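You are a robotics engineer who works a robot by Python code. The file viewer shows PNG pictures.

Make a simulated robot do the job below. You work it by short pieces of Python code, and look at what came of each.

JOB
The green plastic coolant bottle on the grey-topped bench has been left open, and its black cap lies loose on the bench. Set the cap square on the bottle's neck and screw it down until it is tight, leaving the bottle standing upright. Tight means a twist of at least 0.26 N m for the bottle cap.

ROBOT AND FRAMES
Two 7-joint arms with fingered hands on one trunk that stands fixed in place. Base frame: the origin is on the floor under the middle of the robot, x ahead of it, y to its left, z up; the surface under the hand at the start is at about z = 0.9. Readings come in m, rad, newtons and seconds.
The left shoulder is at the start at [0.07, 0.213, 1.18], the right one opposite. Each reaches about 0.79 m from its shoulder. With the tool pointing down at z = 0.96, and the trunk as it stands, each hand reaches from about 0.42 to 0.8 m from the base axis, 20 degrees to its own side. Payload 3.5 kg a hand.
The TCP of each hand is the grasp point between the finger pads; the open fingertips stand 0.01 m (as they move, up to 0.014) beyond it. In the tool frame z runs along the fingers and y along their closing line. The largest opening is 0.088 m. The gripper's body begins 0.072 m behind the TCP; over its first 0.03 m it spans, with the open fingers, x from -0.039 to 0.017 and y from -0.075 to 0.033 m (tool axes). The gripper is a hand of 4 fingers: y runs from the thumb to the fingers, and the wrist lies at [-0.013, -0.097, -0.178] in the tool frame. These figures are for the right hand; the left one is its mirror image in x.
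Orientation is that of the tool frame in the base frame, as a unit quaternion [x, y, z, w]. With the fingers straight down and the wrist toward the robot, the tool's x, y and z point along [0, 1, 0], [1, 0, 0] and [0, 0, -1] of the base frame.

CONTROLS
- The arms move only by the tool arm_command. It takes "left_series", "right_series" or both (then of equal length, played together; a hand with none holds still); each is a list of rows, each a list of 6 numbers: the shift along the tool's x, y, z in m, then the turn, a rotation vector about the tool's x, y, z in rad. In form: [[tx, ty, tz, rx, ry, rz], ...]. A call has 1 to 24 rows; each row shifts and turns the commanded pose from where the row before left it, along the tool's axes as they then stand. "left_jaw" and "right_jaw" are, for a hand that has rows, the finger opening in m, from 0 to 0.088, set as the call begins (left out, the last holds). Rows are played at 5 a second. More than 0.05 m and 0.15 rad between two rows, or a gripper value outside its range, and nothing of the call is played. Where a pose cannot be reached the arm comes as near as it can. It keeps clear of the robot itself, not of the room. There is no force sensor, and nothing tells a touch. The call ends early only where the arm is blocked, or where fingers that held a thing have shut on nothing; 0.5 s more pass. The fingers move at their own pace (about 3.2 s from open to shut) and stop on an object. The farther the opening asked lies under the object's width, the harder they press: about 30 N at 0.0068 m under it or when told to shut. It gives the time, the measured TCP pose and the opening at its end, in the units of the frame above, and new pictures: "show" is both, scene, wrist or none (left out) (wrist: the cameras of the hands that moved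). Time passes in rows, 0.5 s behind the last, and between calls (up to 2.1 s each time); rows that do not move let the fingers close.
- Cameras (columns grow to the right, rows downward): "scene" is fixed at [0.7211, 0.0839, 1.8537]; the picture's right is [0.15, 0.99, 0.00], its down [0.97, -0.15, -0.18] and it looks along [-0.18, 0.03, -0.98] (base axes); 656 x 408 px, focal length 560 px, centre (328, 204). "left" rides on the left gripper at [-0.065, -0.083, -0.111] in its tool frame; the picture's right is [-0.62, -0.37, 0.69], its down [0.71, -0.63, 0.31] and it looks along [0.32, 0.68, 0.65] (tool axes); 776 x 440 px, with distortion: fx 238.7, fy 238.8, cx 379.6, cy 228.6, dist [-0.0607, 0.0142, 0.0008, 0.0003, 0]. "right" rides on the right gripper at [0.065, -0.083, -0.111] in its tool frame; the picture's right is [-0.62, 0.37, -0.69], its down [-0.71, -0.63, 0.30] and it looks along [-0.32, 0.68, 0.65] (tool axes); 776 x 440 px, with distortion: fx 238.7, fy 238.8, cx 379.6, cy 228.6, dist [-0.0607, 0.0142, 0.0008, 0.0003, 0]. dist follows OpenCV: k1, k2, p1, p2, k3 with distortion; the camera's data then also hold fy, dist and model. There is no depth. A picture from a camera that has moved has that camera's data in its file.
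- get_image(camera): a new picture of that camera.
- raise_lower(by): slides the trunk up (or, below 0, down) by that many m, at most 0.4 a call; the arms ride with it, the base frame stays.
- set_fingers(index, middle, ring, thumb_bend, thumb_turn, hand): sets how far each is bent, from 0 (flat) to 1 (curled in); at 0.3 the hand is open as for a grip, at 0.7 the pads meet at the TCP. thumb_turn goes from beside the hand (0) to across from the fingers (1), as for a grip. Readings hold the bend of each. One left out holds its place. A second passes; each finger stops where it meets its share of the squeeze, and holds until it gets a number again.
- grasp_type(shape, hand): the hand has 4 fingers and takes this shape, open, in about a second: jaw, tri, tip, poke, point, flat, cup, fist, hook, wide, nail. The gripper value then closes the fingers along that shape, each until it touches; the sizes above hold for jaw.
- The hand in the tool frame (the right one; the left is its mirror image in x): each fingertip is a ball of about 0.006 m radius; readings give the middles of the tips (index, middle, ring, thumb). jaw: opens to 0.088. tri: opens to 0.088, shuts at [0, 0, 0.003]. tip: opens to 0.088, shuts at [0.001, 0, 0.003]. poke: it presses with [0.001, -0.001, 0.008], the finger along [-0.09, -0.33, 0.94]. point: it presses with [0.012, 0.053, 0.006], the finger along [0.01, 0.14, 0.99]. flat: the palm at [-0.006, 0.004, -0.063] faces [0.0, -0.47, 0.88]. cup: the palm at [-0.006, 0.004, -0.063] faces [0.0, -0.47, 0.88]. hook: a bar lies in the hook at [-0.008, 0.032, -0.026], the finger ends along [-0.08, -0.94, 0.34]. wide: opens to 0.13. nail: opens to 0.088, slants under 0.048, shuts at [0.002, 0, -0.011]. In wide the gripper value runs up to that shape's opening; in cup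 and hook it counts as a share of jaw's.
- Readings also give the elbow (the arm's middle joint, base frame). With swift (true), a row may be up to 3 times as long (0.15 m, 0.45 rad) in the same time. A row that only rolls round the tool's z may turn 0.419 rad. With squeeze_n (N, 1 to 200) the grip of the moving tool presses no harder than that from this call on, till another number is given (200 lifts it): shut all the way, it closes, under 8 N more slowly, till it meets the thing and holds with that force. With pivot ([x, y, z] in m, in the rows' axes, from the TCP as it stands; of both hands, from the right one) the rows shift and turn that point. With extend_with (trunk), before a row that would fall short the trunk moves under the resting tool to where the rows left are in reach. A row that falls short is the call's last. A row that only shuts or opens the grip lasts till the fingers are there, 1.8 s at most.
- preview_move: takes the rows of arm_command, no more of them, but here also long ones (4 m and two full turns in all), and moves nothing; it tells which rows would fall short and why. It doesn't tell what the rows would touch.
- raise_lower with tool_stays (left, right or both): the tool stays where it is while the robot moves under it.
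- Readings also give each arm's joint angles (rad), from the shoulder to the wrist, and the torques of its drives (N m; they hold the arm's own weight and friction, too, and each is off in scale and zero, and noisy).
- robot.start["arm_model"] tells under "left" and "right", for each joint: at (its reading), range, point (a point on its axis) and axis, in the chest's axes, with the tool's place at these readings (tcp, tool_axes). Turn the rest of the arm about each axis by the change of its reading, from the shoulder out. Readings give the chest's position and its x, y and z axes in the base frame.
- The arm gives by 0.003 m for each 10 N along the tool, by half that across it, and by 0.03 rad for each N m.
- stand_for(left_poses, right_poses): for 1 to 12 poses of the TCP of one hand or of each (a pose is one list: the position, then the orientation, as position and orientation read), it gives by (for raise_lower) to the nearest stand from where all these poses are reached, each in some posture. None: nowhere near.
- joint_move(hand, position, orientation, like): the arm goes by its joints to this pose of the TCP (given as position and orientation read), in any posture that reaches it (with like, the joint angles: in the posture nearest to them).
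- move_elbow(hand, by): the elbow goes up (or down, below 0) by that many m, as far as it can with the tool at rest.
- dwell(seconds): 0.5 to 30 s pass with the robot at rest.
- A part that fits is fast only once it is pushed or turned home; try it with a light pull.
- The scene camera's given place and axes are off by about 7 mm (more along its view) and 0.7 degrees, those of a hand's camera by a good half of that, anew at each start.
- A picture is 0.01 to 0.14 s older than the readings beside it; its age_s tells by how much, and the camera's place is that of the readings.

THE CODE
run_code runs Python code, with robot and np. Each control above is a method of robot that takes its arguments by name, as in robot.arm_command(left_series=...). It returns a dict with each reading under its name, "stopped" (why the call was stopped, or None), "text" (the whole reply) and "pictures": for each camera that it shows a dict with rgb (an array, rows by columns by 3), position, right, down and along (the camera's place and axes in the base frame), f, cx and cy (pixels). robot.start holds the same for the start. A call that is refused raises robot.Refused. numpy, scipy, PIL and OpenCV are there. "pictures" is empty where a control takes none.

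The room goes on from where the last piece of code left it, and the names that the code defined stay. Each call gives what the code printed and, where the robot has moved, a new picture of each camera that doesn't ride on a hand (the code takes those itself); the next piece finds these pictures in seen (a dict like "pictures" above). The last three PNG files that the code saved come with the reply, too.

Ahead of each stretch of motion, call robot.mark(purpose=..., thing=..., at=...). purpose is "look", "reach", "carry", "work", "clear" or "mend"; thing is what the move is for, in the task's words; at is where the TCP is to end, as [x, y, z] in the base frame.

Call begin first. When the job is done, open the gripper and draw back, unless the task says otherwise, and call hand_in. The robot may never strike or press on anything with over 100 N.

Request:
begin()

```text
The code runs in /workdir/runs/start0.
time_s: 0.0
left_position: [0.4655, 0.2648, 1.2724]
left_orientation: [0.707, 0.707, -0.002, 0.0]
left_width: 0.0878
left_shape: jaw
left_bend: [0.3, 0.3, 0.3, 0.3, 0.97]
left_fingertips: [[-0.0055, 0.0495, 0.0021], [0.0088, 0.0499, 0.0027], [0.0232, 0.0499, 0.0004], [-0.0007, -0.0502, 0.0011]]
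left_joint angles: [2.967, 0.668, 0.792, 1.709, 1.234, -0.522, -0.667]
left_joint torques: [5.96, -2.95, 4.45, -6.07, -0.66, 0.31, 0.03]
left_elbow: [0.1313, 0.3777, 1.4187]
right_position: [0.5494, -0.1148, 1.1891]
right_orientation: [0.707, 0.707, 0.0, -0.001]
right_width: 0.0876
right_shape: jaw
right_bend: [0.3, 0.3, 0.3, 0.3, 0.97]
right_fingertips: [[0.0053, 0.0493, 0.0019], [-0.0095, 0.0497, 0.0031], [-0.0229, 0.0502, -0.0007], [0.0006, -0.051, 0.0014]]
right_joint angles: [2.663, 0.262, 0.78, 1.625, 0.885, -0.394, -0.243]
right_joint torques: [10.89, 0.49, 3.17, -5.0, -0.23, 0.41, 0.06]
right_elbow: [0.2215, -0.269, 1.4298]
trunk travel left (down, up): [-0.743, 0.097]
chest position: [0.0024, 0.0015, 1.1799]
chest axes: [[1.0, 0.0, -0.0026], [0.0, 1.0, -0.0006], [0.0026, 0.0006, 1.0]]
at 0 s; pictures: scene
```

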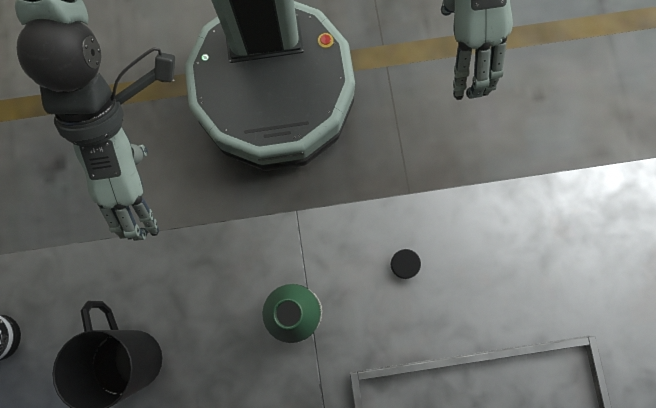

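```python
import numpy as np, cv2, json
from PIL import Image
print(robot.start.keys())
print(robot.start['arm_model'])
P={}
for c in ['scene','left','right']:
    r=robot.get_image(camera=c)
    p=r['pictures'][c]; P[c]=p
    print(c,{k:v for k,v in p.items() if k!='rgb'})
s=P['scene']['rgb']
Image.fromarray(s[220:380,230:450]).resize((1320,960),Image.BICUBIC).save('s.png')
Image.fromarray(P['left']['rgb']).resize((1552,880),Image.BICUBIC).save('l.png')
Image.fromarray(P['right']['rgb']).resize((1552,880),Image.BICUBIC).save('r.png')
```

```text
dict_keys(['stopped', 'text', 'time_s', 'left_position', 'left_orientation', 'left_width', 'left_shape', 'left_bend', 'left_fingertips', 'left_joint angles', 'left_joint torques', 'left_elbow', 'right_position', 'right_orientation', 'right_width', 'right_shape', 'right_bend', 'right_fingertips', 'right_joint angles', 'right_joint torques', 'right_elbow', 'trunk travel left (down, up)', 'chest position', 'chest axes', 'pictures', 'arm_model'])
{'left': {'at': [2.96619, 0.66829, 0.79203, 1.70938, 1.2336, -0.52238, -0.66741], 'range': [[-1.15192, 2.96706], [-0.40143, 2.56563], [-2.56563, 2.56563], [0.03491, 2.51327], [-1.46608, 1.46608], [-2.00713, 2.00713], [-3.00197, 3.00197]], 'point': [[0.0669, 0.1446, 0.0004], [0.0669, 0.2121, 0.0005], [0.0788, 0.2669, 0.069], [0.1289, 0.3787, 0.2378], [0.3002, 0.2526, 0.3063], [0.3607, 0.2749, 0.2736], [0.394, 0.275, 0.2298]], 'axis': [[0.0, -1.0, -0.0006], [-0.9851, -0.0001, 0.1719], [-0.1349, -0.6191, -0.7736], [0.6264, 0.5517, -0.5507], [0.2397, 0.536, 0.8095], [0.4928, -0.7856, 0.3742], [-0.6053, -0.0006, 0.796]], 'slides': [False, False, False, False, False, False, False], 'tcp': [0.4584, 0.2624, 0.0962], 'tool_axes': [[-0.0001, 1.0, 0.0006], [1.0, 0.0001, 0.0044], [0.0044, 0.0006, -1.0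]]}, 'right': {'at': [2.66285, 0.26128, 0.78086, 1.62455, 0.88488, -0.39479, -0.24243], 'range': [[-1.15192, 2.96706], [-0.40143, 2.56563], [-2.56563, 2.56563], [0.03491, 2.51327], [-1.46608, 1.46608], [-2.00713, 2.00713], [-3.00197, 3.00197]], 'point': [[0.0669, -0.1462, 0.0002], [0.0669, -0.2136, 0.0002], [0.1061, -0.2366, 0.0762], [0.2182, -0.2704, 0.2488], [0.385, -0.1232, 0.2269], [0.4469, -0.1299, 0.1901], [0.4802, -0.1298, 0.1463]], 'axis': [[0.0, -1.0, -0.0006], [0.8888, 0.0003, -0.4584], [0.4428, -0.2589, 0.8584], [-0.5415, 0.6859, 0.4862], [-0.4806, 0.222, -0.8484], [-0.191, -0.9707, -0.1458], [0.6053, 0.0005, -0.796]], 'slides': [False, False, False, False, False, False, False], 'tcp': [0.5446, -0.1172, 0.0127], 'tool_axes': [[-0.0001, 1.0, 0.0006], [1.0, 0.0001, 0.0044], [0.0044, 0.0006, -1.0]]}}
scene {'position': array([0.7211, 0.0839, 1.8537]), 'right': array([0.148, 0.989, 0.   ]), 'down': array([ 0.9728, -0.1456, -0.18  ]), 'along': array([-0.178 ,  0.0266, -0.9837]), 'f': 560.5, 'cx': 328.0, 'cy': 204.0, 'age_s': 0.127}
left {'position': array([0.3823, 0.1999, 1.3844]), 'right': array([-0.3695, -0.6203, -0.6919]), 'down': array([-0.6284,  0.7153, -0.3056]), 'along': array([ 0.6845,  0.3218, -0.6541]), 'f': 238.7, 'cx': 379.6, 'cy': 228.6, 'fy': 238.8, 'dist': array([-0.0607,  0.0142,  0.0008,  0.0003,  0.    ]), 'model': 'radial', 'age_s': 0.029}
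right {'position': array([ 0.4696, -0.0504,  1.2998]), 'right': array([ 0.3696, -0.6192,  0.6929]), 'down': array([-0.63  , -0.7151, -0.303 ]), 'along': array([ 0.6831, -0.3245, -0.6543]), 'f': 238.7, 'cx': 379.6, 'cy': 228.6, 'fy': 238.8, 'dist': array([-0.0607,  0.0142,  0.0008,  0.0003,  0.    ]), 'model': 'radial', 'age_s': 0.052}
at 0 s; pictures: s.png, l.png, r.png
```

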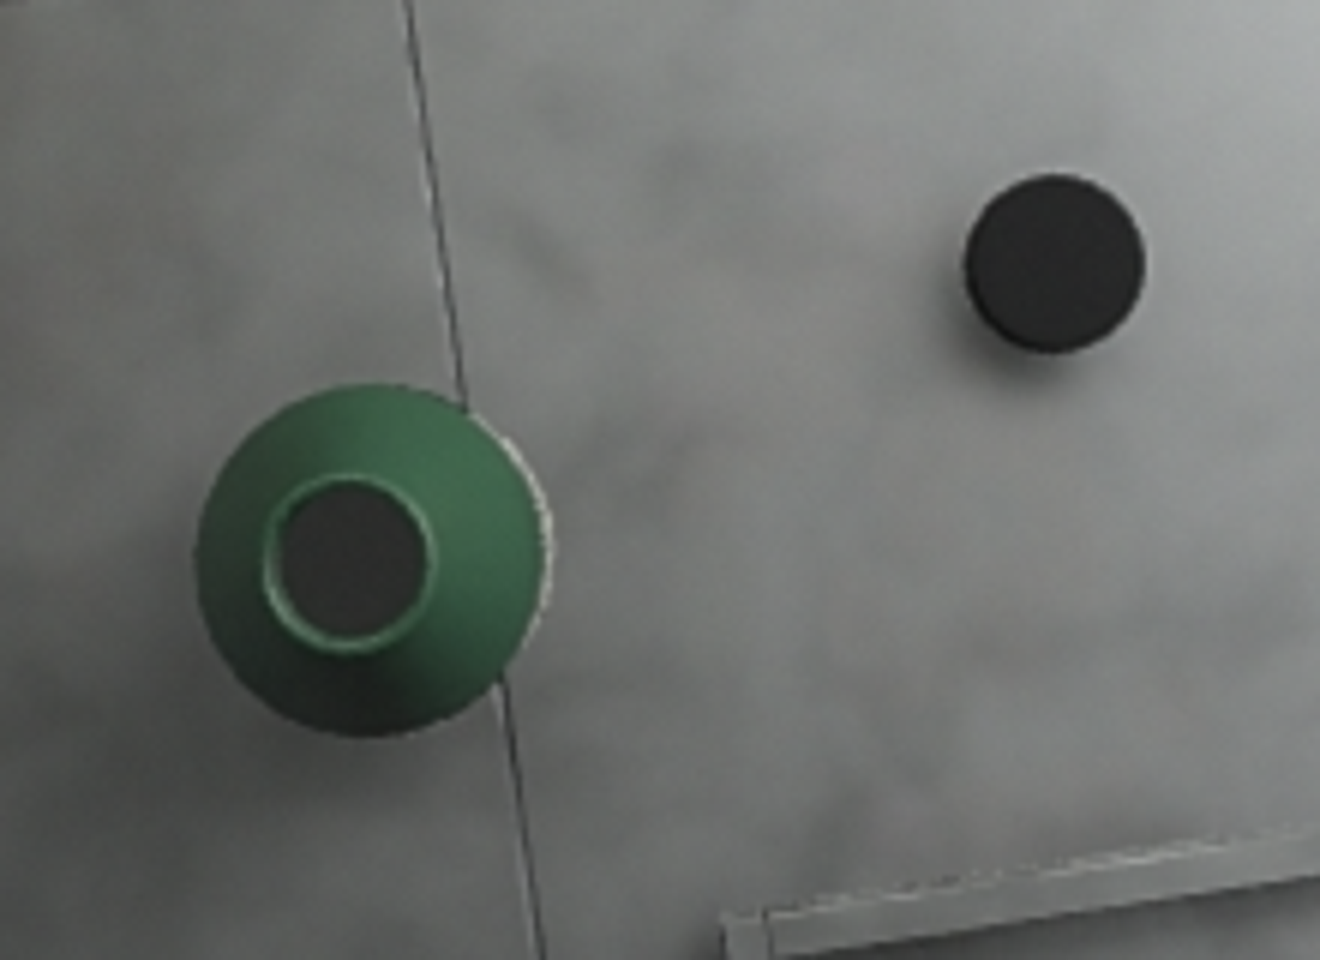

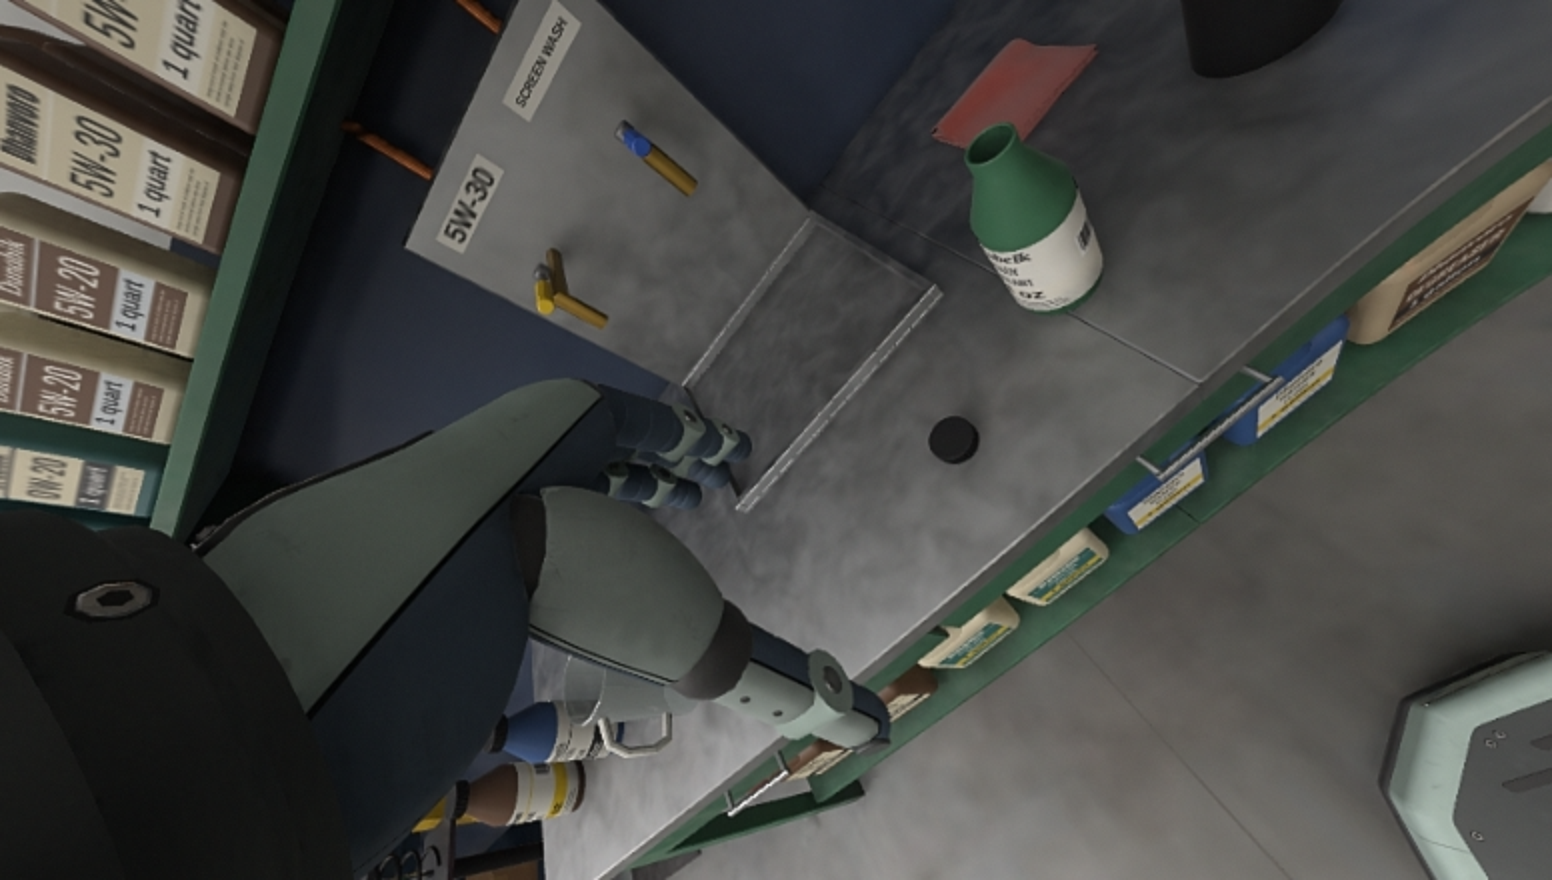

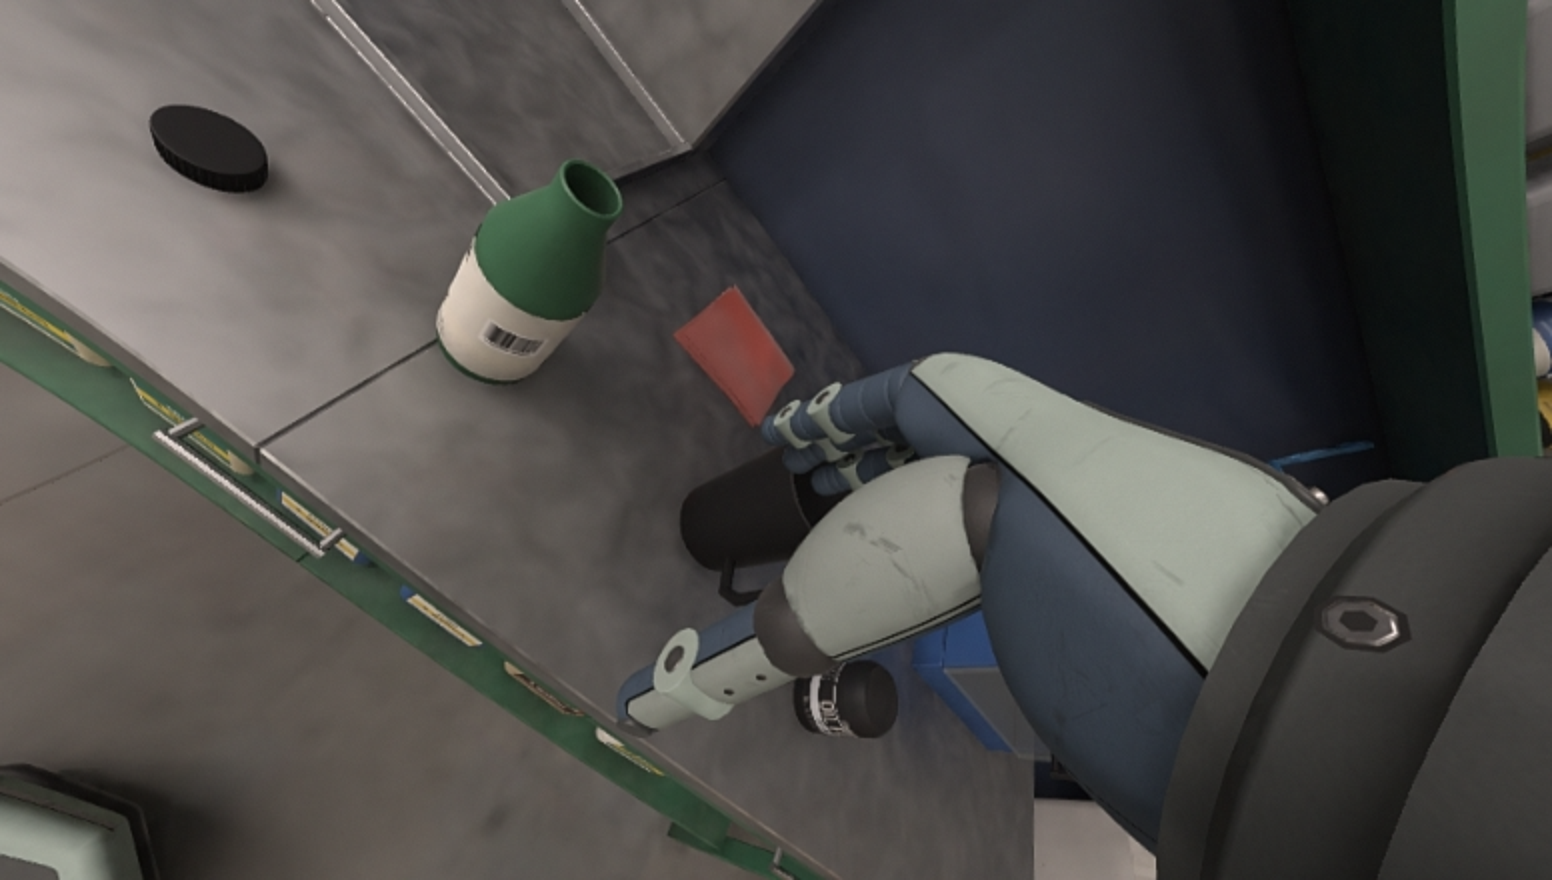

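```python
from scipy.spatial.transform import Rotation as Rot
from scipy.optimize import least_squares
def KD(p):
    K=np.array([[p['f'],0,p['cx']],[0,p.get('fy',p['f']),p['cy']],[0,0,1.]])
    return K,np.array(p.get('dist',np.zeros(5)),float)
def camR(p): return np.array([p['right'],p['down'],p['along']],float)
def ray(p,u,v):
    K,D=KD(p)
    x=cv2.undistortPointsIter(np.array([[[u,v]]],float),K,D,None,None,(3,100,1e-9))[0,0]
    d=camR(p).T@np.array([x[0],x[1],1]); return np.array(p['position']),d/np.linalg.norm(d)
def proj(p,X):
    K,D=KD(p); X=np.atleast_2d(X); Y=(X-p['position'])@camR(p).T
    return cv2.projectPoints(Y,np.zeros(3),np.zeros(3),K,D)[0][:,0]
def onz(p,u,v,z):
    o,d=ray(p,u,v); return o+d*(z-o[2])/d[2]
def tri(rays):
    A=np.zeros((3,3));b=np.zeros(3)
    for o,d in rays:
        M=np.eye(3)-np.outer(d,d);A+=M;b+=M@o
    X=np.linalg.solve(A,b)
    return X,[np.linalg.norm(np.cross(X-o,d)) for o,d in rays]
def crop(p,x0,y0,x1,y1,k,name,curves=(),gain=1.0):
    a=np.clip(p['rgb'][y0:y1,x0:x1].astype(float)*gain,0,255).astype(np.uint8)
    im=cv2.resize(a,None,fx=k,fy=k,interpolation=cv2.INTER_CUBIC)
    for C in curves:
        uv=(proj(p,C)-[x0,y0]+0.5)*k-0.5
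        for q in uv: cv2.circle(im,(int(round(q[0])),int(round(q[1]))),1,(255,0,0),-1)
    Image.fromarray(im).save(name); return im
np.set_printoptions(precision=4,suppress=True)
print('mouth',tri([ray(P['scene'],230+350/6-.5,220+564/6-.5),ray(P['left'],991/2-.5,144/2-.5),ray(P['right'],591/2-.5,190/2-.5)]))
print('cap',tri([ray(P['scene'],230+1056/6-.5,220+262/6-.5),ray(P['left'],952/2-.5,438/2-.5),ray(P['right'],207/2-.5,140/2-.5)]))
print('seam',tri([ray(P['scene'],297,210),ray(P['left'],1201/2-.5,382/2-.5),ray(P['right'],259/2-.5,446/2-.5)]))
crop(P['left'],440,40,580,250,6,'l.png')
crop(P['right'],200,60,330,210,8,'r.png')
crop(P['right'],60,35,150,110,12,'r2.png',gain=2)
```

```text
mouth (array([0.719 , 0.0309, 1.0999]), [np.float64(0.0033168341869620433), np.float64(0.0040982841712114155), np.float64(0.004275862124290308)])
cap (array([0.6663, 0.2223, 0.923 ]), [np.float64(0.003982380184483766), np.float64(0.0035617003898655306), np.float64(0.004361237945540976)])
seam (array([0.5491, 0.0538, 0.9062]), [np.float64(0.0033151593201421006), np.float64(0.0053713890412473275), np.float64(0.0024687605770159315)])
at 0 s; pictures: l.png, r.png, r2.png
```

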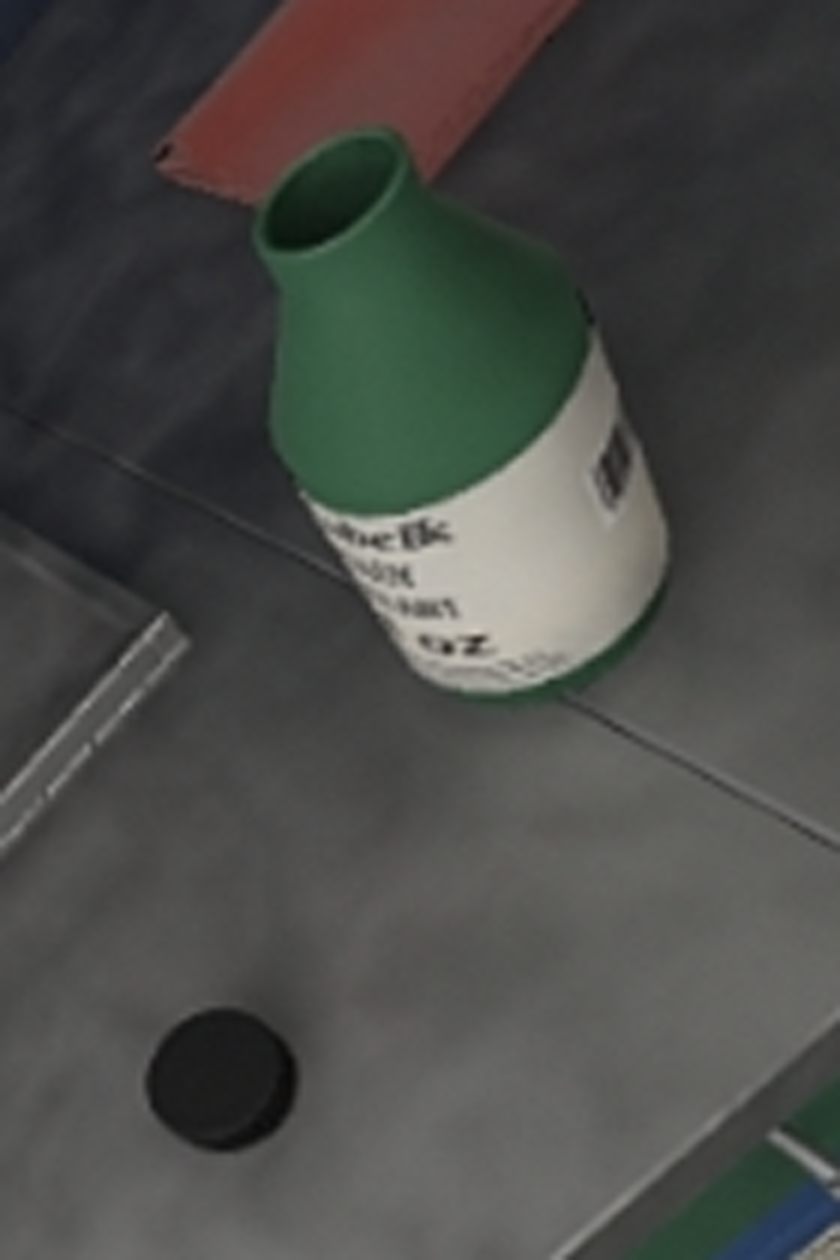

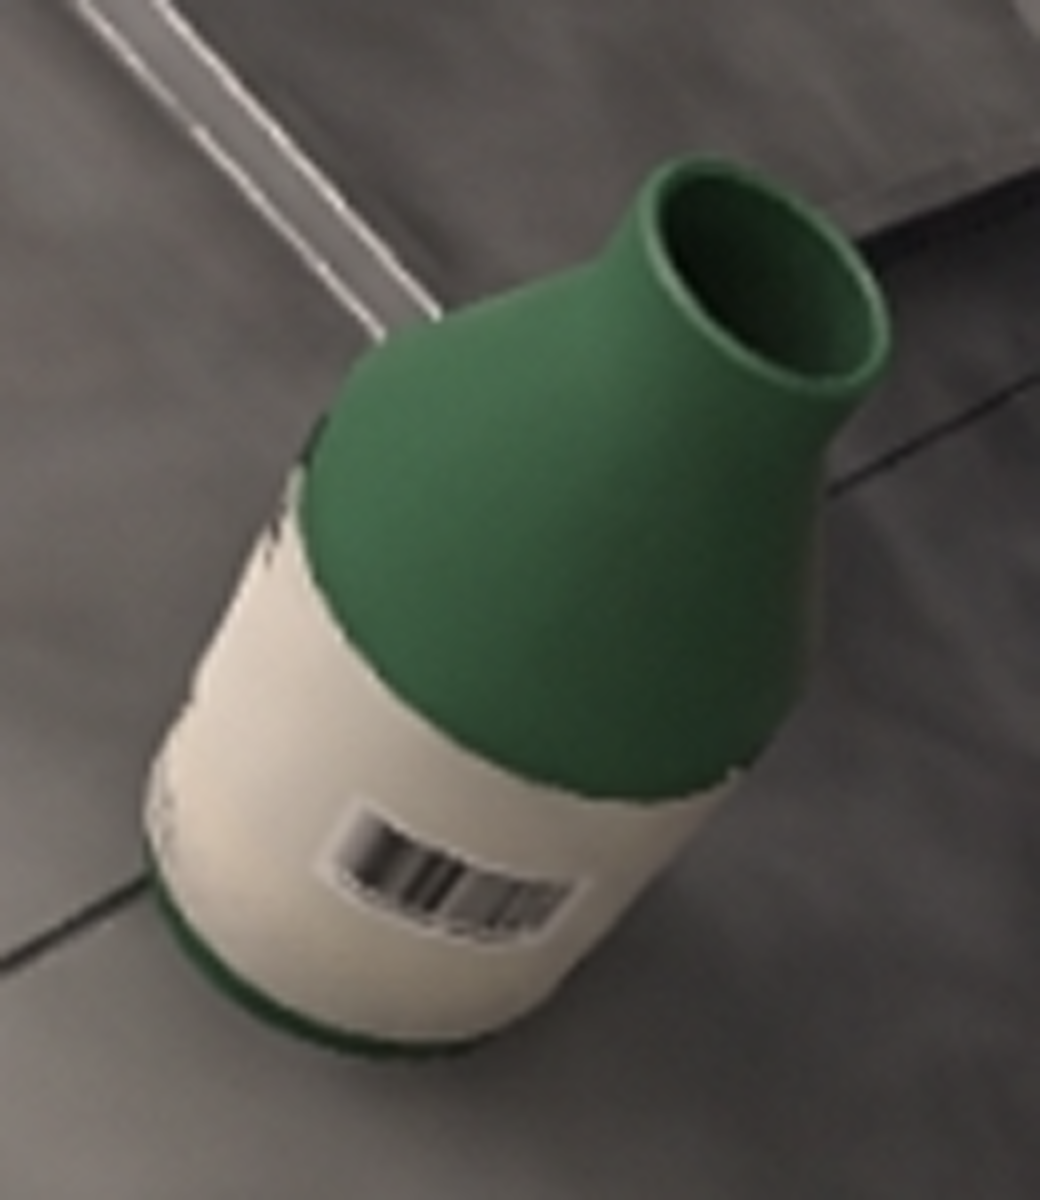

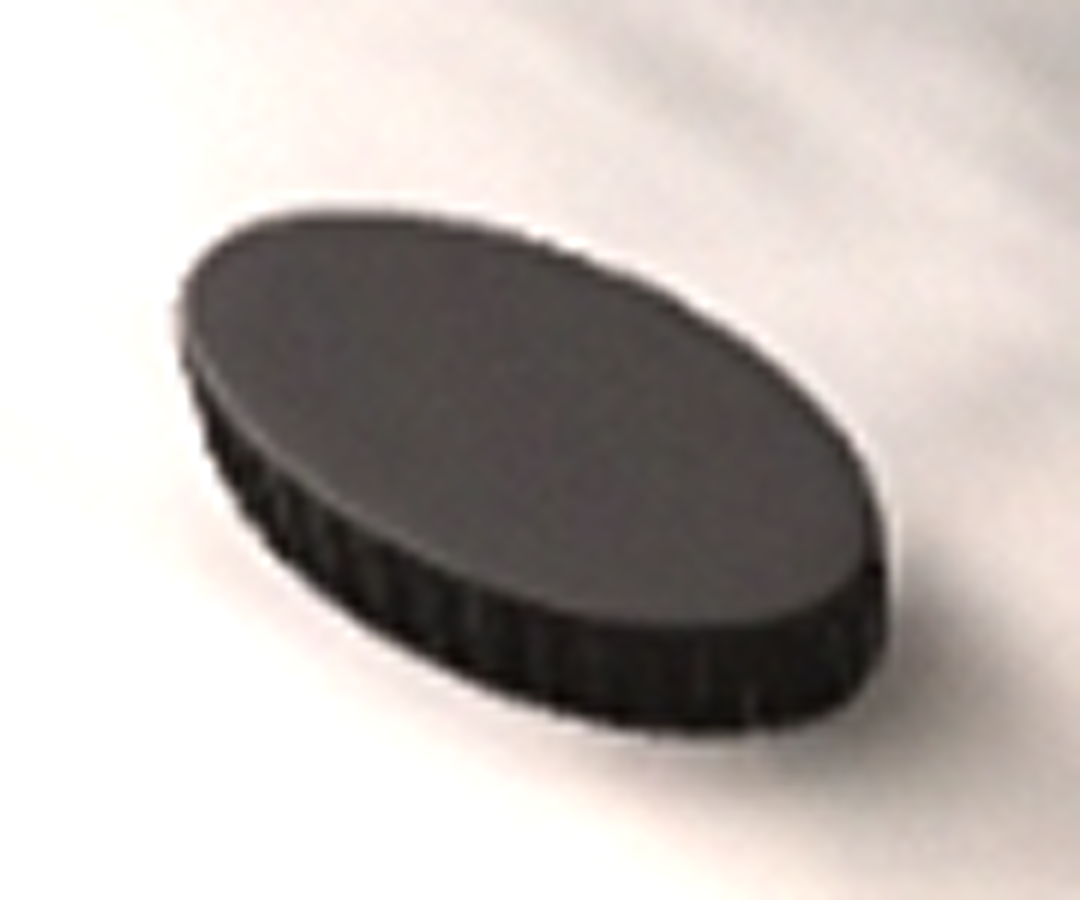

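```python
AM=robot.start['arm_model']
chest=np.array(robot.start['chest position']); CA=np.array(robot.start['chest axes']).T
def fk(h,q,chest_=None,pts=False):
    m=AM[h]; R=np.eye(3); t=np.zeros(3); ps=[];axs=[]
    for i in range(7):
        a=np.array(m['axis'][i]);a=a/np.linalg.norm(a);p=np.array(m['point'][i])
        ps.append(R@p+t);axs.append(R@a)
        Ri=cv2.Rodrigues(a*(q[i]-m['at'][i]))[0]
        t=R@(p-Ri@p)+t;R=R@Ri
    c=chest if chest_ is None else chest_
    pos=c+CA@(R@np.array(m['tcp'])+t); Rt=CA@R@np.array(m['tool_axes']).T
    if pts: return pos,Rt,np.array([c+CA@p for p in ps]),np.array([CA@a for a in axs])
    return pos,Rt
def ik(h,pos,R,q0,chest_=None,marg=0.03,w=0.002):
    rg=np.array(AM[h]['range']); lo=rg[:,0]+marg;hi=rg[:,1]-marg
    q0=np.clip(q0,lo+1e-4,hi-1e-4)
    def f(q):
        p,Rt=fk(h,q,chest_)
        return np.r_[p-pos,0.2*Rot.from_matrix(Rt@R.T).as_rotvec(),w*(q-q0)]
    s=least_squares(f,q0,bounds=(lo,hi),max_nfev=60)
    return s.x,np.linalg.norm(s.fun[:6])
for h in ['left','right']:
    print(fk(h,robot.start[h+'_joint angles'])[0],robot.start[h+'_position'])
R0=np.array([[0,1,0],[1,0,0],[0,0,-1.]]).T
def Rz(d): return Rot.from_euler('z',d,degrees=True).as_matrix()
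def down(yaw): return Rz(yaw)@R0
qL=np.array(robot.start['left_joint angles']);qR=np.array(robot.start['right_joint angles'])
for name,b,dz in [('inplace',(0.719,0.031),0),('inplace up',(0.719,0.031),0.09),('4cm',(0.68,0.042),0),('4cm up',(0.68,0.042),0.09),('10cm',(0.62,0.06),0)]:
    ok=[]
    for sgn in (1,-1):
        q=qL.copy()
        for k in range(0,16):
            yaw=-10+sgn*10*k
            q,e=ik('left',np.array([b[0],b[1],1.107]),down(yaw),q,chest+[0,0,dz])
            if e>0.001: break
            ok.append((yaw,q.copy()))
    ok.sort(key=lambda t:t[0])
    print(name,(ok[0],ok[-1]) if ok else None)
```

```text
[0.461  0.2641 1.2752] [0.4655, 0.2648, 1.2724]
[ 0.5472 -0.1163  1.1912] [0.5494, -0.1148, 1.1891]
inplace ((-20, array([ 1.9319, -0.2151,  0.2843,  0.3461,  0.2057, -0.9231, -0.3188])), (10, array([ 1.8644, -0.3549, -0.1655,  0.2105,  0.121 , -1.0723,  0.4222])))
inplace up ((-30, array([ 1.8099, -0.1436,  0.4794,  0.44  ,  0.2618, -0.7412, -0.6453])), (10, array([ 1.8005, -0.3714,  0.0933,  0.3825,  0.4693, -0.7731,  0.1162])))
4cm ((-60, array([ 1.9216, -0.0463,  0.6209,  0.385 ,  0.1794, -1.1471, -1.0764])), (20, array([ 2.0555, -0.3714,  0.3752,  0.5201,  0.9143, -0.7546, -0.0853])))
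4cm up ((-60, array([ 1.8434,  0.0223,  0.6757,  0.5915,  0.202 , -0.9055, -1.1772])), (20, array([ 1.8971, -0.2883,  0.696 ,  0.5748,  1.0463, -0.348 , -0.2053])))
10cm ((-100, array([ 1.8453, -0.0281,  0.6808,  0.2421,  0.0193, -1.6318, -1.5363])), (40, array([ 2.157 , -0.3197,  0.7126,  0.7344,  1.3626, -0.4844,  0.0352])))
at 0 s; pictures: none, as the robot has not moved
```

```python
def circ(c,r,n=48,R=np.eye(3)):
    t=np.linspace(0,2*np.pi,n,endpoint=False); return np.array(c)+(np.c_[r*np.cos(t),r*np.sin(t),0*t])@R.T
def avg(c,n=6):
    ps=[robot.get_image(camera=c)['pictures'][c] for _ in range(n)]
    p=dict(ps[-1]); p['rgb']=np.mean([q['rgb'].astype(float) for q in ps],0); print('noise',np.std(ps[0]['rgb'].astype(float)-ps[1]['rgb']))
    return p
t=avg('left',2)
for c,uv in [('left',(991/2-.5,144/2-.5)),('right',(591/2-.5,190/2-.5))]:
    m=onz(P[c],*uv,1.1); print(c,m)
    cs=[circ(m,0.0195),circ([m[0],m[1],1.01],0.043),circ([m[0],m[1],0.906],0.043)]
    if c=='left': crop(P[c],460,50,570,170,8,'l.png',cs)
    else: crop(P[c],200,60,330,210,8,'r.png',cs)
print('jug handle',[onz(P['scene'],95,302,z) for z in (0.95,1.0,1.05)],'rim',[onz(P['scene'],92,372,z) for z in (1.0,1.05,1.1)],'base',onz(P['scene'],133,358,0.906), onz(P['scene'],162,358,0.906))
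print('edge',onz(P['scene'],0,254,0.906),onz(P['scene'],655,158,0.906))
print('tray',onz(P['scene'],352,373,0.92),onz(P['scene'],592,337,0.92))
print(robot.get_image(camera='scene')['text'])
```

```text
noise 3.382402559588947
left [0.7157 0.0281 1.1   ]
right [0.7186 0.0352 1.1   ]
jug handle [array([ 0.6593, -0.2811,  0.95  ]), array([ 0.6627, -0.2609,  1.    ]), array([ 0.6661, -0.2407,  1.05  ])] rim [array([ 0.7633, -0.2727,  1.    ]), array([ 0.7608, -0.2518,  1.05  ]), array([ 0.7583, -0.2309,  1.1   ])] base [ 0.7558 -0.244   0.906 ] [ 0.7628 -0.1971  0.906 ]
edge [ 0.5525 -0.4518  0.906 ] [0.5534 0.686  0.906 ]
tray [0.8305 0.1064 0.92  ] [0.8326 0.5004 0.92  ]
taken
at 0 s; pictures: l.png, r.png
```

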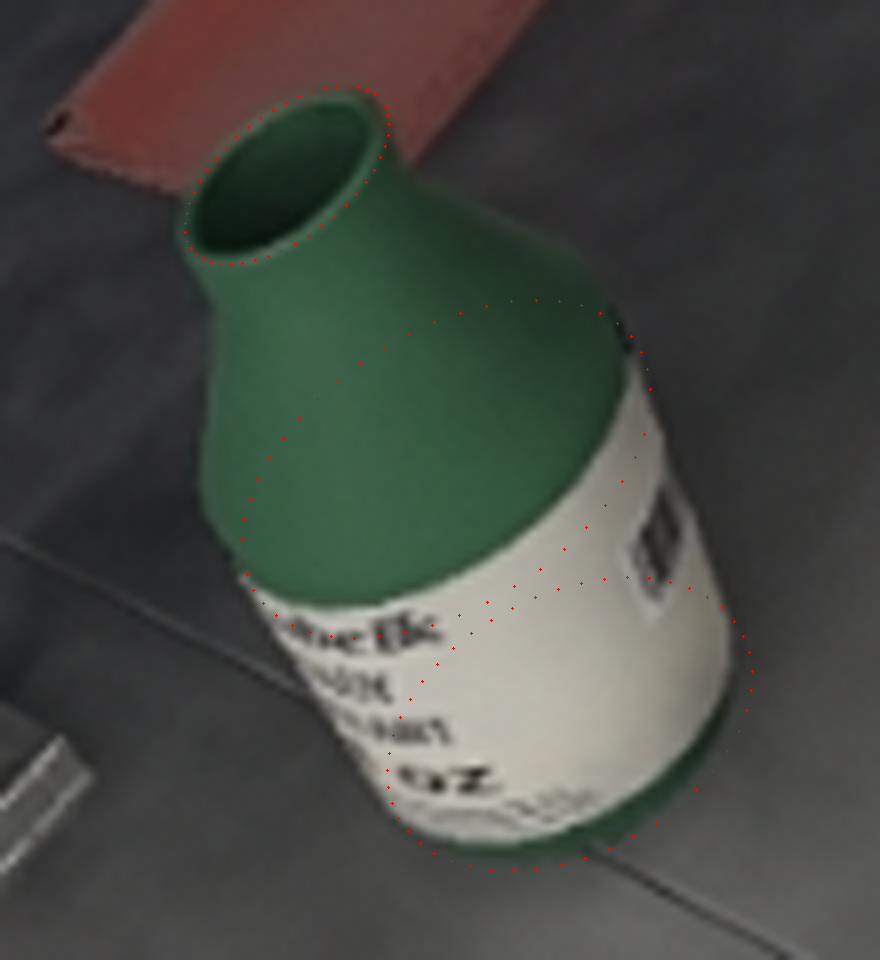

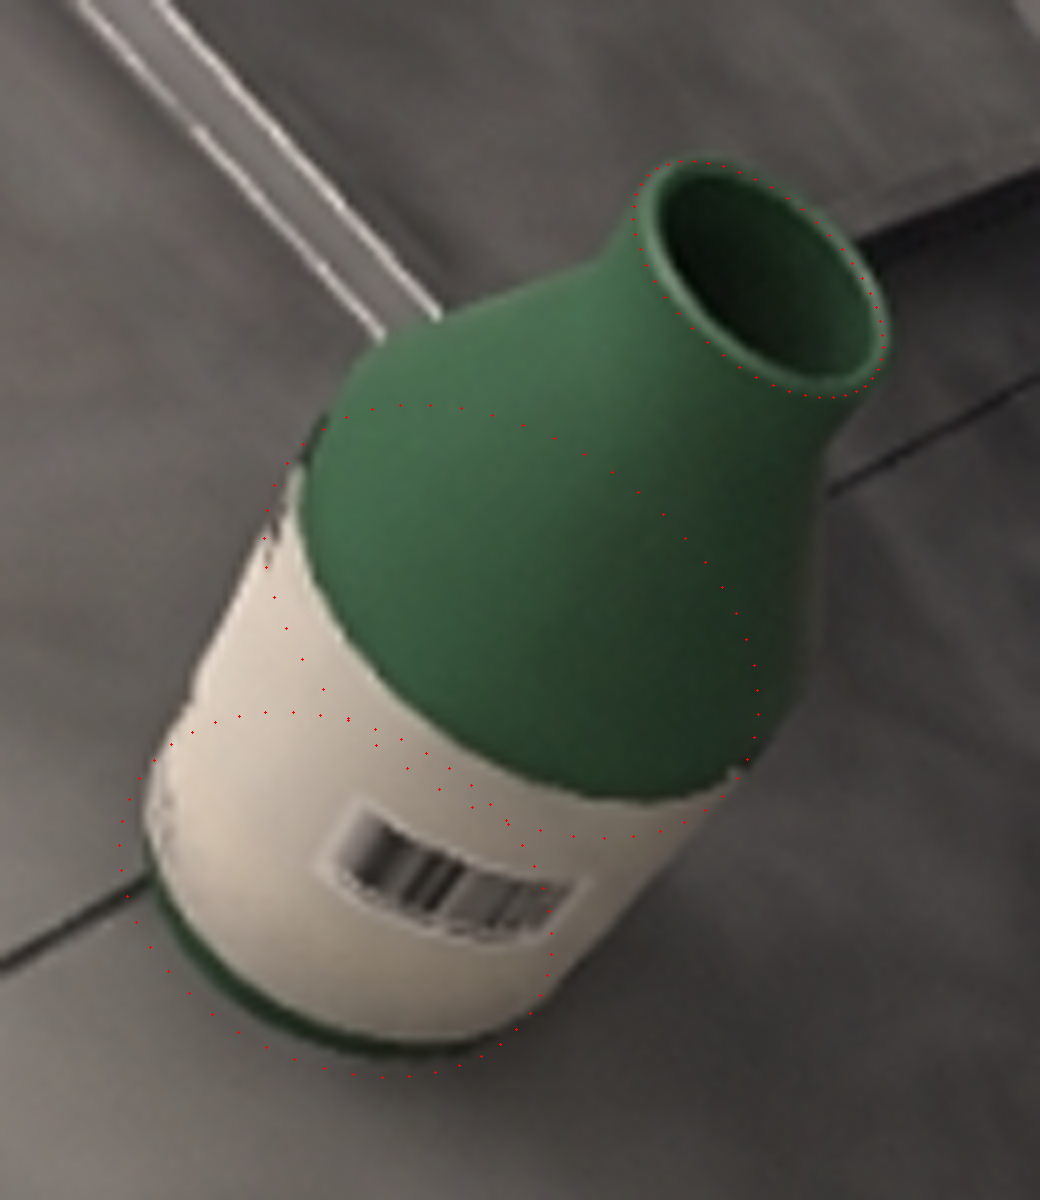

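```python
from scipy.spatial.transform import Slerp
def pose(r,h): return np.array(r[h+'_position']),Rot.from_quat(r[h+'_orientation']).as_matrix()
def rows_from(p0,R0_,poses):
    rows=[];p,R=p0,R0_
    for p1,R1 in poses:
        rows.append([float(v) for v in np.r_[R.T@(np.array(p1)-p),Rot.from_matrix(R.T@R1).as_rotvec()]]);p,R=np.array(p1),R1
    return rows
def side(a,tilt=0):
    a=np.radians(a); R=np.array([[0,0,1],[np.sin(a),-np.cos(a),0],[np.cos(a),np.sin(a),0]]).T
    return R@Rot.from_euler('y',-tilt,degrees=True).as_matrix()
print(side(60,10)[:,2])
for b in [(0.63,0.06),(0.63,0.09),(0.64,0.10)]:
    ok=[]
    for sgn in (1,-1):
        q=qL.copy()
        for k in range(0,30):
            yaw=-10+sgn*5*k
            q,e=ik('left',np.array([b[0],b[1],1.107]),down(yaw),q)
            if e>0.001: break
            ok.append((yaw,q.copy()))
    ok.sort(key=lambda t:t[0]); print(b,ok[0],ok[-1])
for a in (45,55,65,75):
  for tilt in (0,10):
    q=qR.copy()
    for pos in [(0.719,0.031,0.985),(0.63,0.07,0.985)]:
        for _ in range(2): q,e=ik('right',np.array(pos),side(a,tilt),q)
        print(a,tilt,pos,q,round(e,4),fk('right',q,pts=True)[2][3])
pL,RL=pose(robot.start,'left');pR,RR=pose(robot.start,'right')
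ps=[((0.666,0.222,1.0),down(0)),((0.666,0.222,0.922),down(0))]
print(robot.preview_move(left_series=rows_from(pL,RL,ps))['text'])
ps=[((0.63,0.07,1.107),down(y)) for y in (0,20,30,35,40,45,50)]
print(robot.preview_move(left_series=rows_from(pL,RL,ps))['text'])
ps=[((0.63,0.07,1.107),down(y)) for y in (0,-30,-60,-70,-80,-90,-100,-110)]
print(robot.preview_move(left_series=rows_from(pL,RL,ps))['text'])
ps=[((0.68,-0.04,0.99),side(60)),((0.719,0.031,0.985),side(60)),((0.63,0.07,0.985),side(60))]
print(robot.preview_move(right_series=rows_from(pR,RR,ps))['text'])
```

```text
[ 0.4924  0.8529 -0.1736]
(0.63, 0.06) (-90, array([ 1.9449,  0.0427,  0.6896,  0.4774,  0.1211, -1.415 , -1.4871])) (40, array([ 2.1241, -0.3714,  0.5905,  0.6374,  1.3185, -0.5909,  0.0162]))
(0.63, 0.09) (-95, array([ 1.856 ,  0.0301,  0.665 ,  0.2649,  0.0397, -1.6024, -1.5286])) (45, array([ 2.1106, -0.3236,  0.6138,  0.6293,  1.3836, -0.5482,  0.0099]))
(0.64, 0.1) (-90, array([ 1.8358,  0.0363,  0.6562,  0.2173,  0.0183, -1.5837, -1.457 ])) (45, array([ 2.0815, -0.3382,  0.5141,  0.5661,  1.3415, -0.6264, -0.0095]))
45 0 (0.719, 0.031, 0.985) [ 1.5067  0.0389  0.7726  1.0694 -0.307   0.9673  0.5327] 0.0 [ 0.3631 -0.2035  1.1405]
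45 0 (0.63, 0.07, 0.985) [ 1.5961  0.0034  0.7244  1.4445 -0.3637  1.3142  0.4902] 0.0 [ 0.365  -0.194   1.1659]
45 10 (0.719, 0.031, 0.985) [ 1.5804  0.0856  0.884   1.1699 -0.0346  0.907   0.5361] 0.0 [ 0.3654 -0.2152  1.1646]
45 10 (0.63, 0.07, 0.985) [1.6014 0.1021 0.9499 1.5288 0.0111 1.2398 0.5103] 0.0 [ 0.3657 -0.2189  1.1723]
55 0 (0.719, 0.031, 0.985) [ 1.3999  0.1527  0.9259  1.0232 -0.53    0.6622  0.2245] 0.0 [ 0.3573 -0.2342  1.1127]
55 0 (0.63, 0.07, 0.985) [ 1.4646  0.1463  0.8113  1.4122 -0.7709  0.9962  0.0117] 0.0 [ 0.3606 -0.2345  1.129 ]
55 10 (0.719, 0.031, 0.985) [ 1.536   0.1772  0.9061  1.1525 -0.2628  0.6823  0.3073] 0.0 [ 0.363  -0.2418  1.152 ]
55 10 (0.63, 0.07, 0.985) [ 1.601   0.1827  0.8633  1.5402 -0.3444  1.0253  0.2274] 0.0 [ 0.3639 -0.2442  1.1702]
65 0 (0.719, 0.031, 0.985) [ 1.3013  0.2191  1.1254  0.9431 -0.5404  0.3133  0.0674] 0.0 [ 0.3491 -0.2509  1.0898]
65 0 (0.63, 0.07, 0.985) [ 1.3175  0.2962  1.0683  1.3996 -0.7124  0.6239 -0.1807] 0.0 [ 0.3462 -0.2741  1.094 ]
65 10 (0.719, 0.031, 0.985) [ 1.4549  0.2489  1.0266  1.0761 -0.3445  0.3894  0.1252] 0.0 [ 0.3577 -0.2609  1.1314]
65 10 (0.63, 0.07, 0.985) [ 1.4966  0.3067  0.9854  1.5088 -0.4555  0.7282 -0.0285] 0.0 [ 0.3559 -0.2783  1.1427]
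75 0 (0.719, 0.031, 0.985) [ 1.2144  0.2248  1.3485  0.803  -0.453  -0.057  -0.0487] 0.0 [ 0.3426 -0.2505  1.0715]
75 0 (0.63, 0.07, 0.985) [ 1.2097  0.3782  1.2948  1.3546 -0.5472  0.2931 -0.2525] 0.0 [ 0.3327 -0.2953  1.0722]
75 10 (0.719, 0.031, 0.985) [ 1.3716  0.2707  1.1812  0.9401 -0.3263  0.0601 -0.0016] 0.0 [ 0.3529 -0.2653  1.1116]
75 10 (0.63, 0.07, 0.985) [ 1.4016  0.3911  1.1461  1.4469 -0.3944  0.4172 -0.1509] 0.0 [ 0.3461 -0.3003  1.1207]
every row is in reach
left fingertips at the last pose, as now bent (base frame): [[0.714, 0.217, 0.922], [0.715, 0.231, 0.921], [0.715, 0.245, 0.924], [0.615, 0.222, 0.923]]
left hand would fall short: row 5, 6, 7 (row 5: the arm would meet the other arm; short by 0.001 m and 0.14 rad; the last pose is in reach with the trunk moved by 0.05 m; with extend_with the robot looks for a place from which the rows are in reach)
left fingertips at the last pose, as now bent (base frame): [[0.664, 0.103, 1.106], [0.654, 0.113, 1.105], [0.643, 0.122, 1.108], [0.597, 0.031, 1.107]]
left hand would fall short: row 7, 8 (row 7: the arm is stretched; short by 0.001 m and 0.105 rad; no clear posture reaches the last pose from here; it does with the tool turned by [0.227, -0.471, 0.0] rad about the base axes; with extend_with the robot looks for a place from which the rows are in reach)
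left fingertips at the last pose, as now bent (base frame): [[0.607, 0.025, 1.106], [0.62, 0.019, 1.105], [0.633, 0.014, 1.108], [0.646, 0.116, 1.107]]
every row is in reach
right fingertips at the last pose, as now bent (base frame): [[0.674, 0.045, 0.991], [0.675, 0.046, 0.977], [0.674, 0.043, 0.963], [0.588, 0.094, 0.986]]
at 0 s; pictures: scene
```

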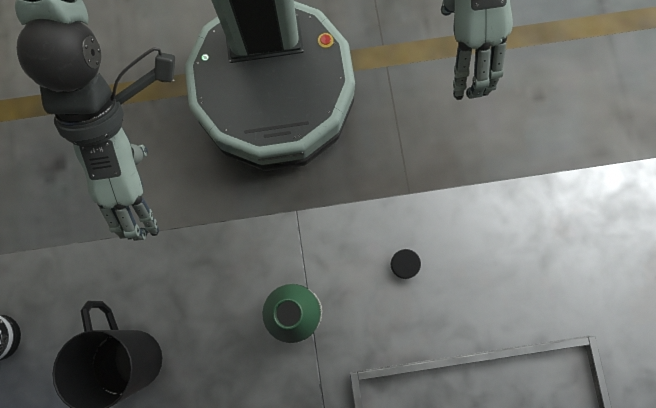

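```python
CMD={'left':(pL.copy(),down(0)),'right':(np.array(P['right']['position'])-down(0)@np.array([0.065,-0.083,-0.111]),down(0))}
LOG=[];VIEWS=[]
def ease(n):
    t=np.arange(1,n+1)/n; return 0.35*t+0.65*(3*t**2-2*t**3)
def path(h,p1,R1,n,via=None,start=None):
    p0,Ra=CMD[h] if start is None else start; p1=np.array(p1,float); s=np.clip(ease(n),0,1)
    sl=Slerp([0,1],Rot.from_matrix([Ra,R1]))
    v=(p0+p1)/2 if via is None else np.array(via)
    return [((1-t)**2*p0+2*t*(1-t)*v+t*t*p1,sl(t).as_matrix()) for t in s]
def report(r,hs=('left','right')):
    print('t',r['time_s'],'stopped',r['stopped'])
    for h in hs:
        p,R=pose(r,h)
        print(h,p,'err',p-CMD[h][0],'rot',Rot.from_matrix(R@CMD[h][1].T).as_rotvec(),'w',r[h+'_width'],'bend',r[h+'_bend'])
        print('   tips',r[h+'_fingertips'],'\n   q',r[h+'_joint angles'],'tau',r[h+'_joint torques'])
def go(left=None,right=None,quiet=False,**kw):
    a=dict(kw)
    for h,ps in (('left',left),('right',right)):
        if ps is not None: a[h+'_series']=rows_from(*CMD[h],ps)
    r=robot.arm_command(**a)
    for h,ps in (('left',left),('right',right)):
        if ps is not None: CMD[h]=(np.array(ps[-1][0]),ps[-1][1])
    LOG.append((r,dict(CMD)))
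    if not quiet: report(r)
    if r['stopped']: print(r['text'])
    return r
def snap(n=4,cams=('scene','left','right')):
    V={}
    for c in cams:
        ps=[robot.get_image(camera=c)['pictures'][c] for _ in range(n)]
        p=dict(ps[-1]); p['rgb']=np.mean([q['rgb'].astype(float) for q in ps],0); p['allpos']=np.array([q['position'] for q in ps]); V[c]=p
    VIEWS.append(V); return V
def full(p,name,k=2,gain=1.3,curves=()):
    H,W=p['rgb'].shape[:2]; return crop(p,0,0,W,H,k,name,curves,gain)
V0=snap()
print(V0['left']['allpos'],V0['right']['allpos'])
B0=np.array([0.719,0.031,0.985]);Rs=side(60,6)
pre=B0-0.085*Rs[:,2]
robot.mark(purpose='reach',thing='green coolant bottle (right hand) and black cap (left hand)',at=[float(v) for v in pre])
r=robot.grasp_type(shape='wide',hand='right')
r=robot.grasp_type(shape='tri',hand='left');report(r)
n=17
r=go(left=path('left',(0.666,0.221,0.975),down(0),n,via=(0.63,0.23,1.17)),right=path('right',pre,Rs,n,via=(0.60,-0.13,1.04)),left_jaw=0.07)
V1=snap()
full(V1['left'],'l.png');full(V1['right'],'r.png')
```

```text
[[0.3823 0.1999 1.3844]
 [0.3823 0.1999 1.3844]
 [0.3823 0.1999 1.3844]
 [0.3823 0.1999 1.3844]] [[ 0.4696 -0.0504  1.2998]
 [ 0.4696 -0.0504  1.2998]
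 [ 0.4696 -0.0504  1.2998]
 [ 0.4696 -0.0504  1.2998]]
t 1.8 stopped None
left [0.4657 0.2648 1.2727] err [0.0002 0.     0.0003] rot [-0.0042  0.0014  0.    ] w 0.0862 bend [0.31, 0.3, 0.92, 0.3, 0.97]
   tips [[-0.0072, 0.0497, 0.0021], [0.0072, 0.0504, 0.0025], [0.0208, -0.0076, -0.0422], [-0.0007, -0.0502, 0.0011]] 
   q [2.965, 0.667, 0.792, 1.707, 1.234, -0.524, -0.668] tau [6.01, -2.88, 4.39, -6.03, -0.69, 0.31, 0.02]
right [ 0.5495 -0.1149  1.1895] err [-0.0031  0.0005  0.0007] rot [0.     0.0028 0.    ] w 0.1293 bend [0.13, 0.16, 0.12, 0.0, 1.0]
   tips [[0.0042, 0.0701, -0.0124], [-0.0087, 0.0706, -0.0111], [-0.0226, 0.0713, -0.0138], [0.0003, -0.0712, -0.013]] 
   q [2.663, 0.26, 0.78, 1.621, 0.885, -0.398, -0.244] tau [10.98, 0.63, 3.11, -4.94, -0.24, 0.41, 0.1]
t 6.3 stopped None
left [0.664  0.2188 0.9764] err [-0.002  -0.0022  0.0014] rot [-0.0028  0.0028  0.    ] w 0.0704 bend [0.38, 0.38, 0.95, 0.38, 0.98]
   tips [[-0.0077, 0.0408, 0.003], [0.0072, 0.0412, 0.0033], [0.0216, -0.0057, -0.0468], [0.0005, -0.0418, 0.0029]] 
   q [2.056, 0.422, 0.705, 1.311, 0.63, -0.061, -0.581] tau [13.37, -0.19, 4.98, -5.02, -0.56, 0.32, 0.05]
right [ 0.675  -0.043   0.9953] err [-0.0017 -0.0008  0.0014] rot [-0.0043 -0.001   0.    ] w 0.1293 bend [0.13, 0.16, 0.12, 0.0, 1.0]
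   tips [[0.0042, 0.0701, -0.0124], [-0.0087, 0.0706, -0.0111], [-0.0226, 0.0713, -0.0138], [0.0003, -0.0712, -0.013]] 
   q [1.548, 0.496, 0.878, 1.48, -0.579, 0.6, 0.033] tau [15.48, 0.71, 5.59, -0.75, -1.29, 0.06, 0.02]
at 6 s; pictures: scene, l.png, r.png
```

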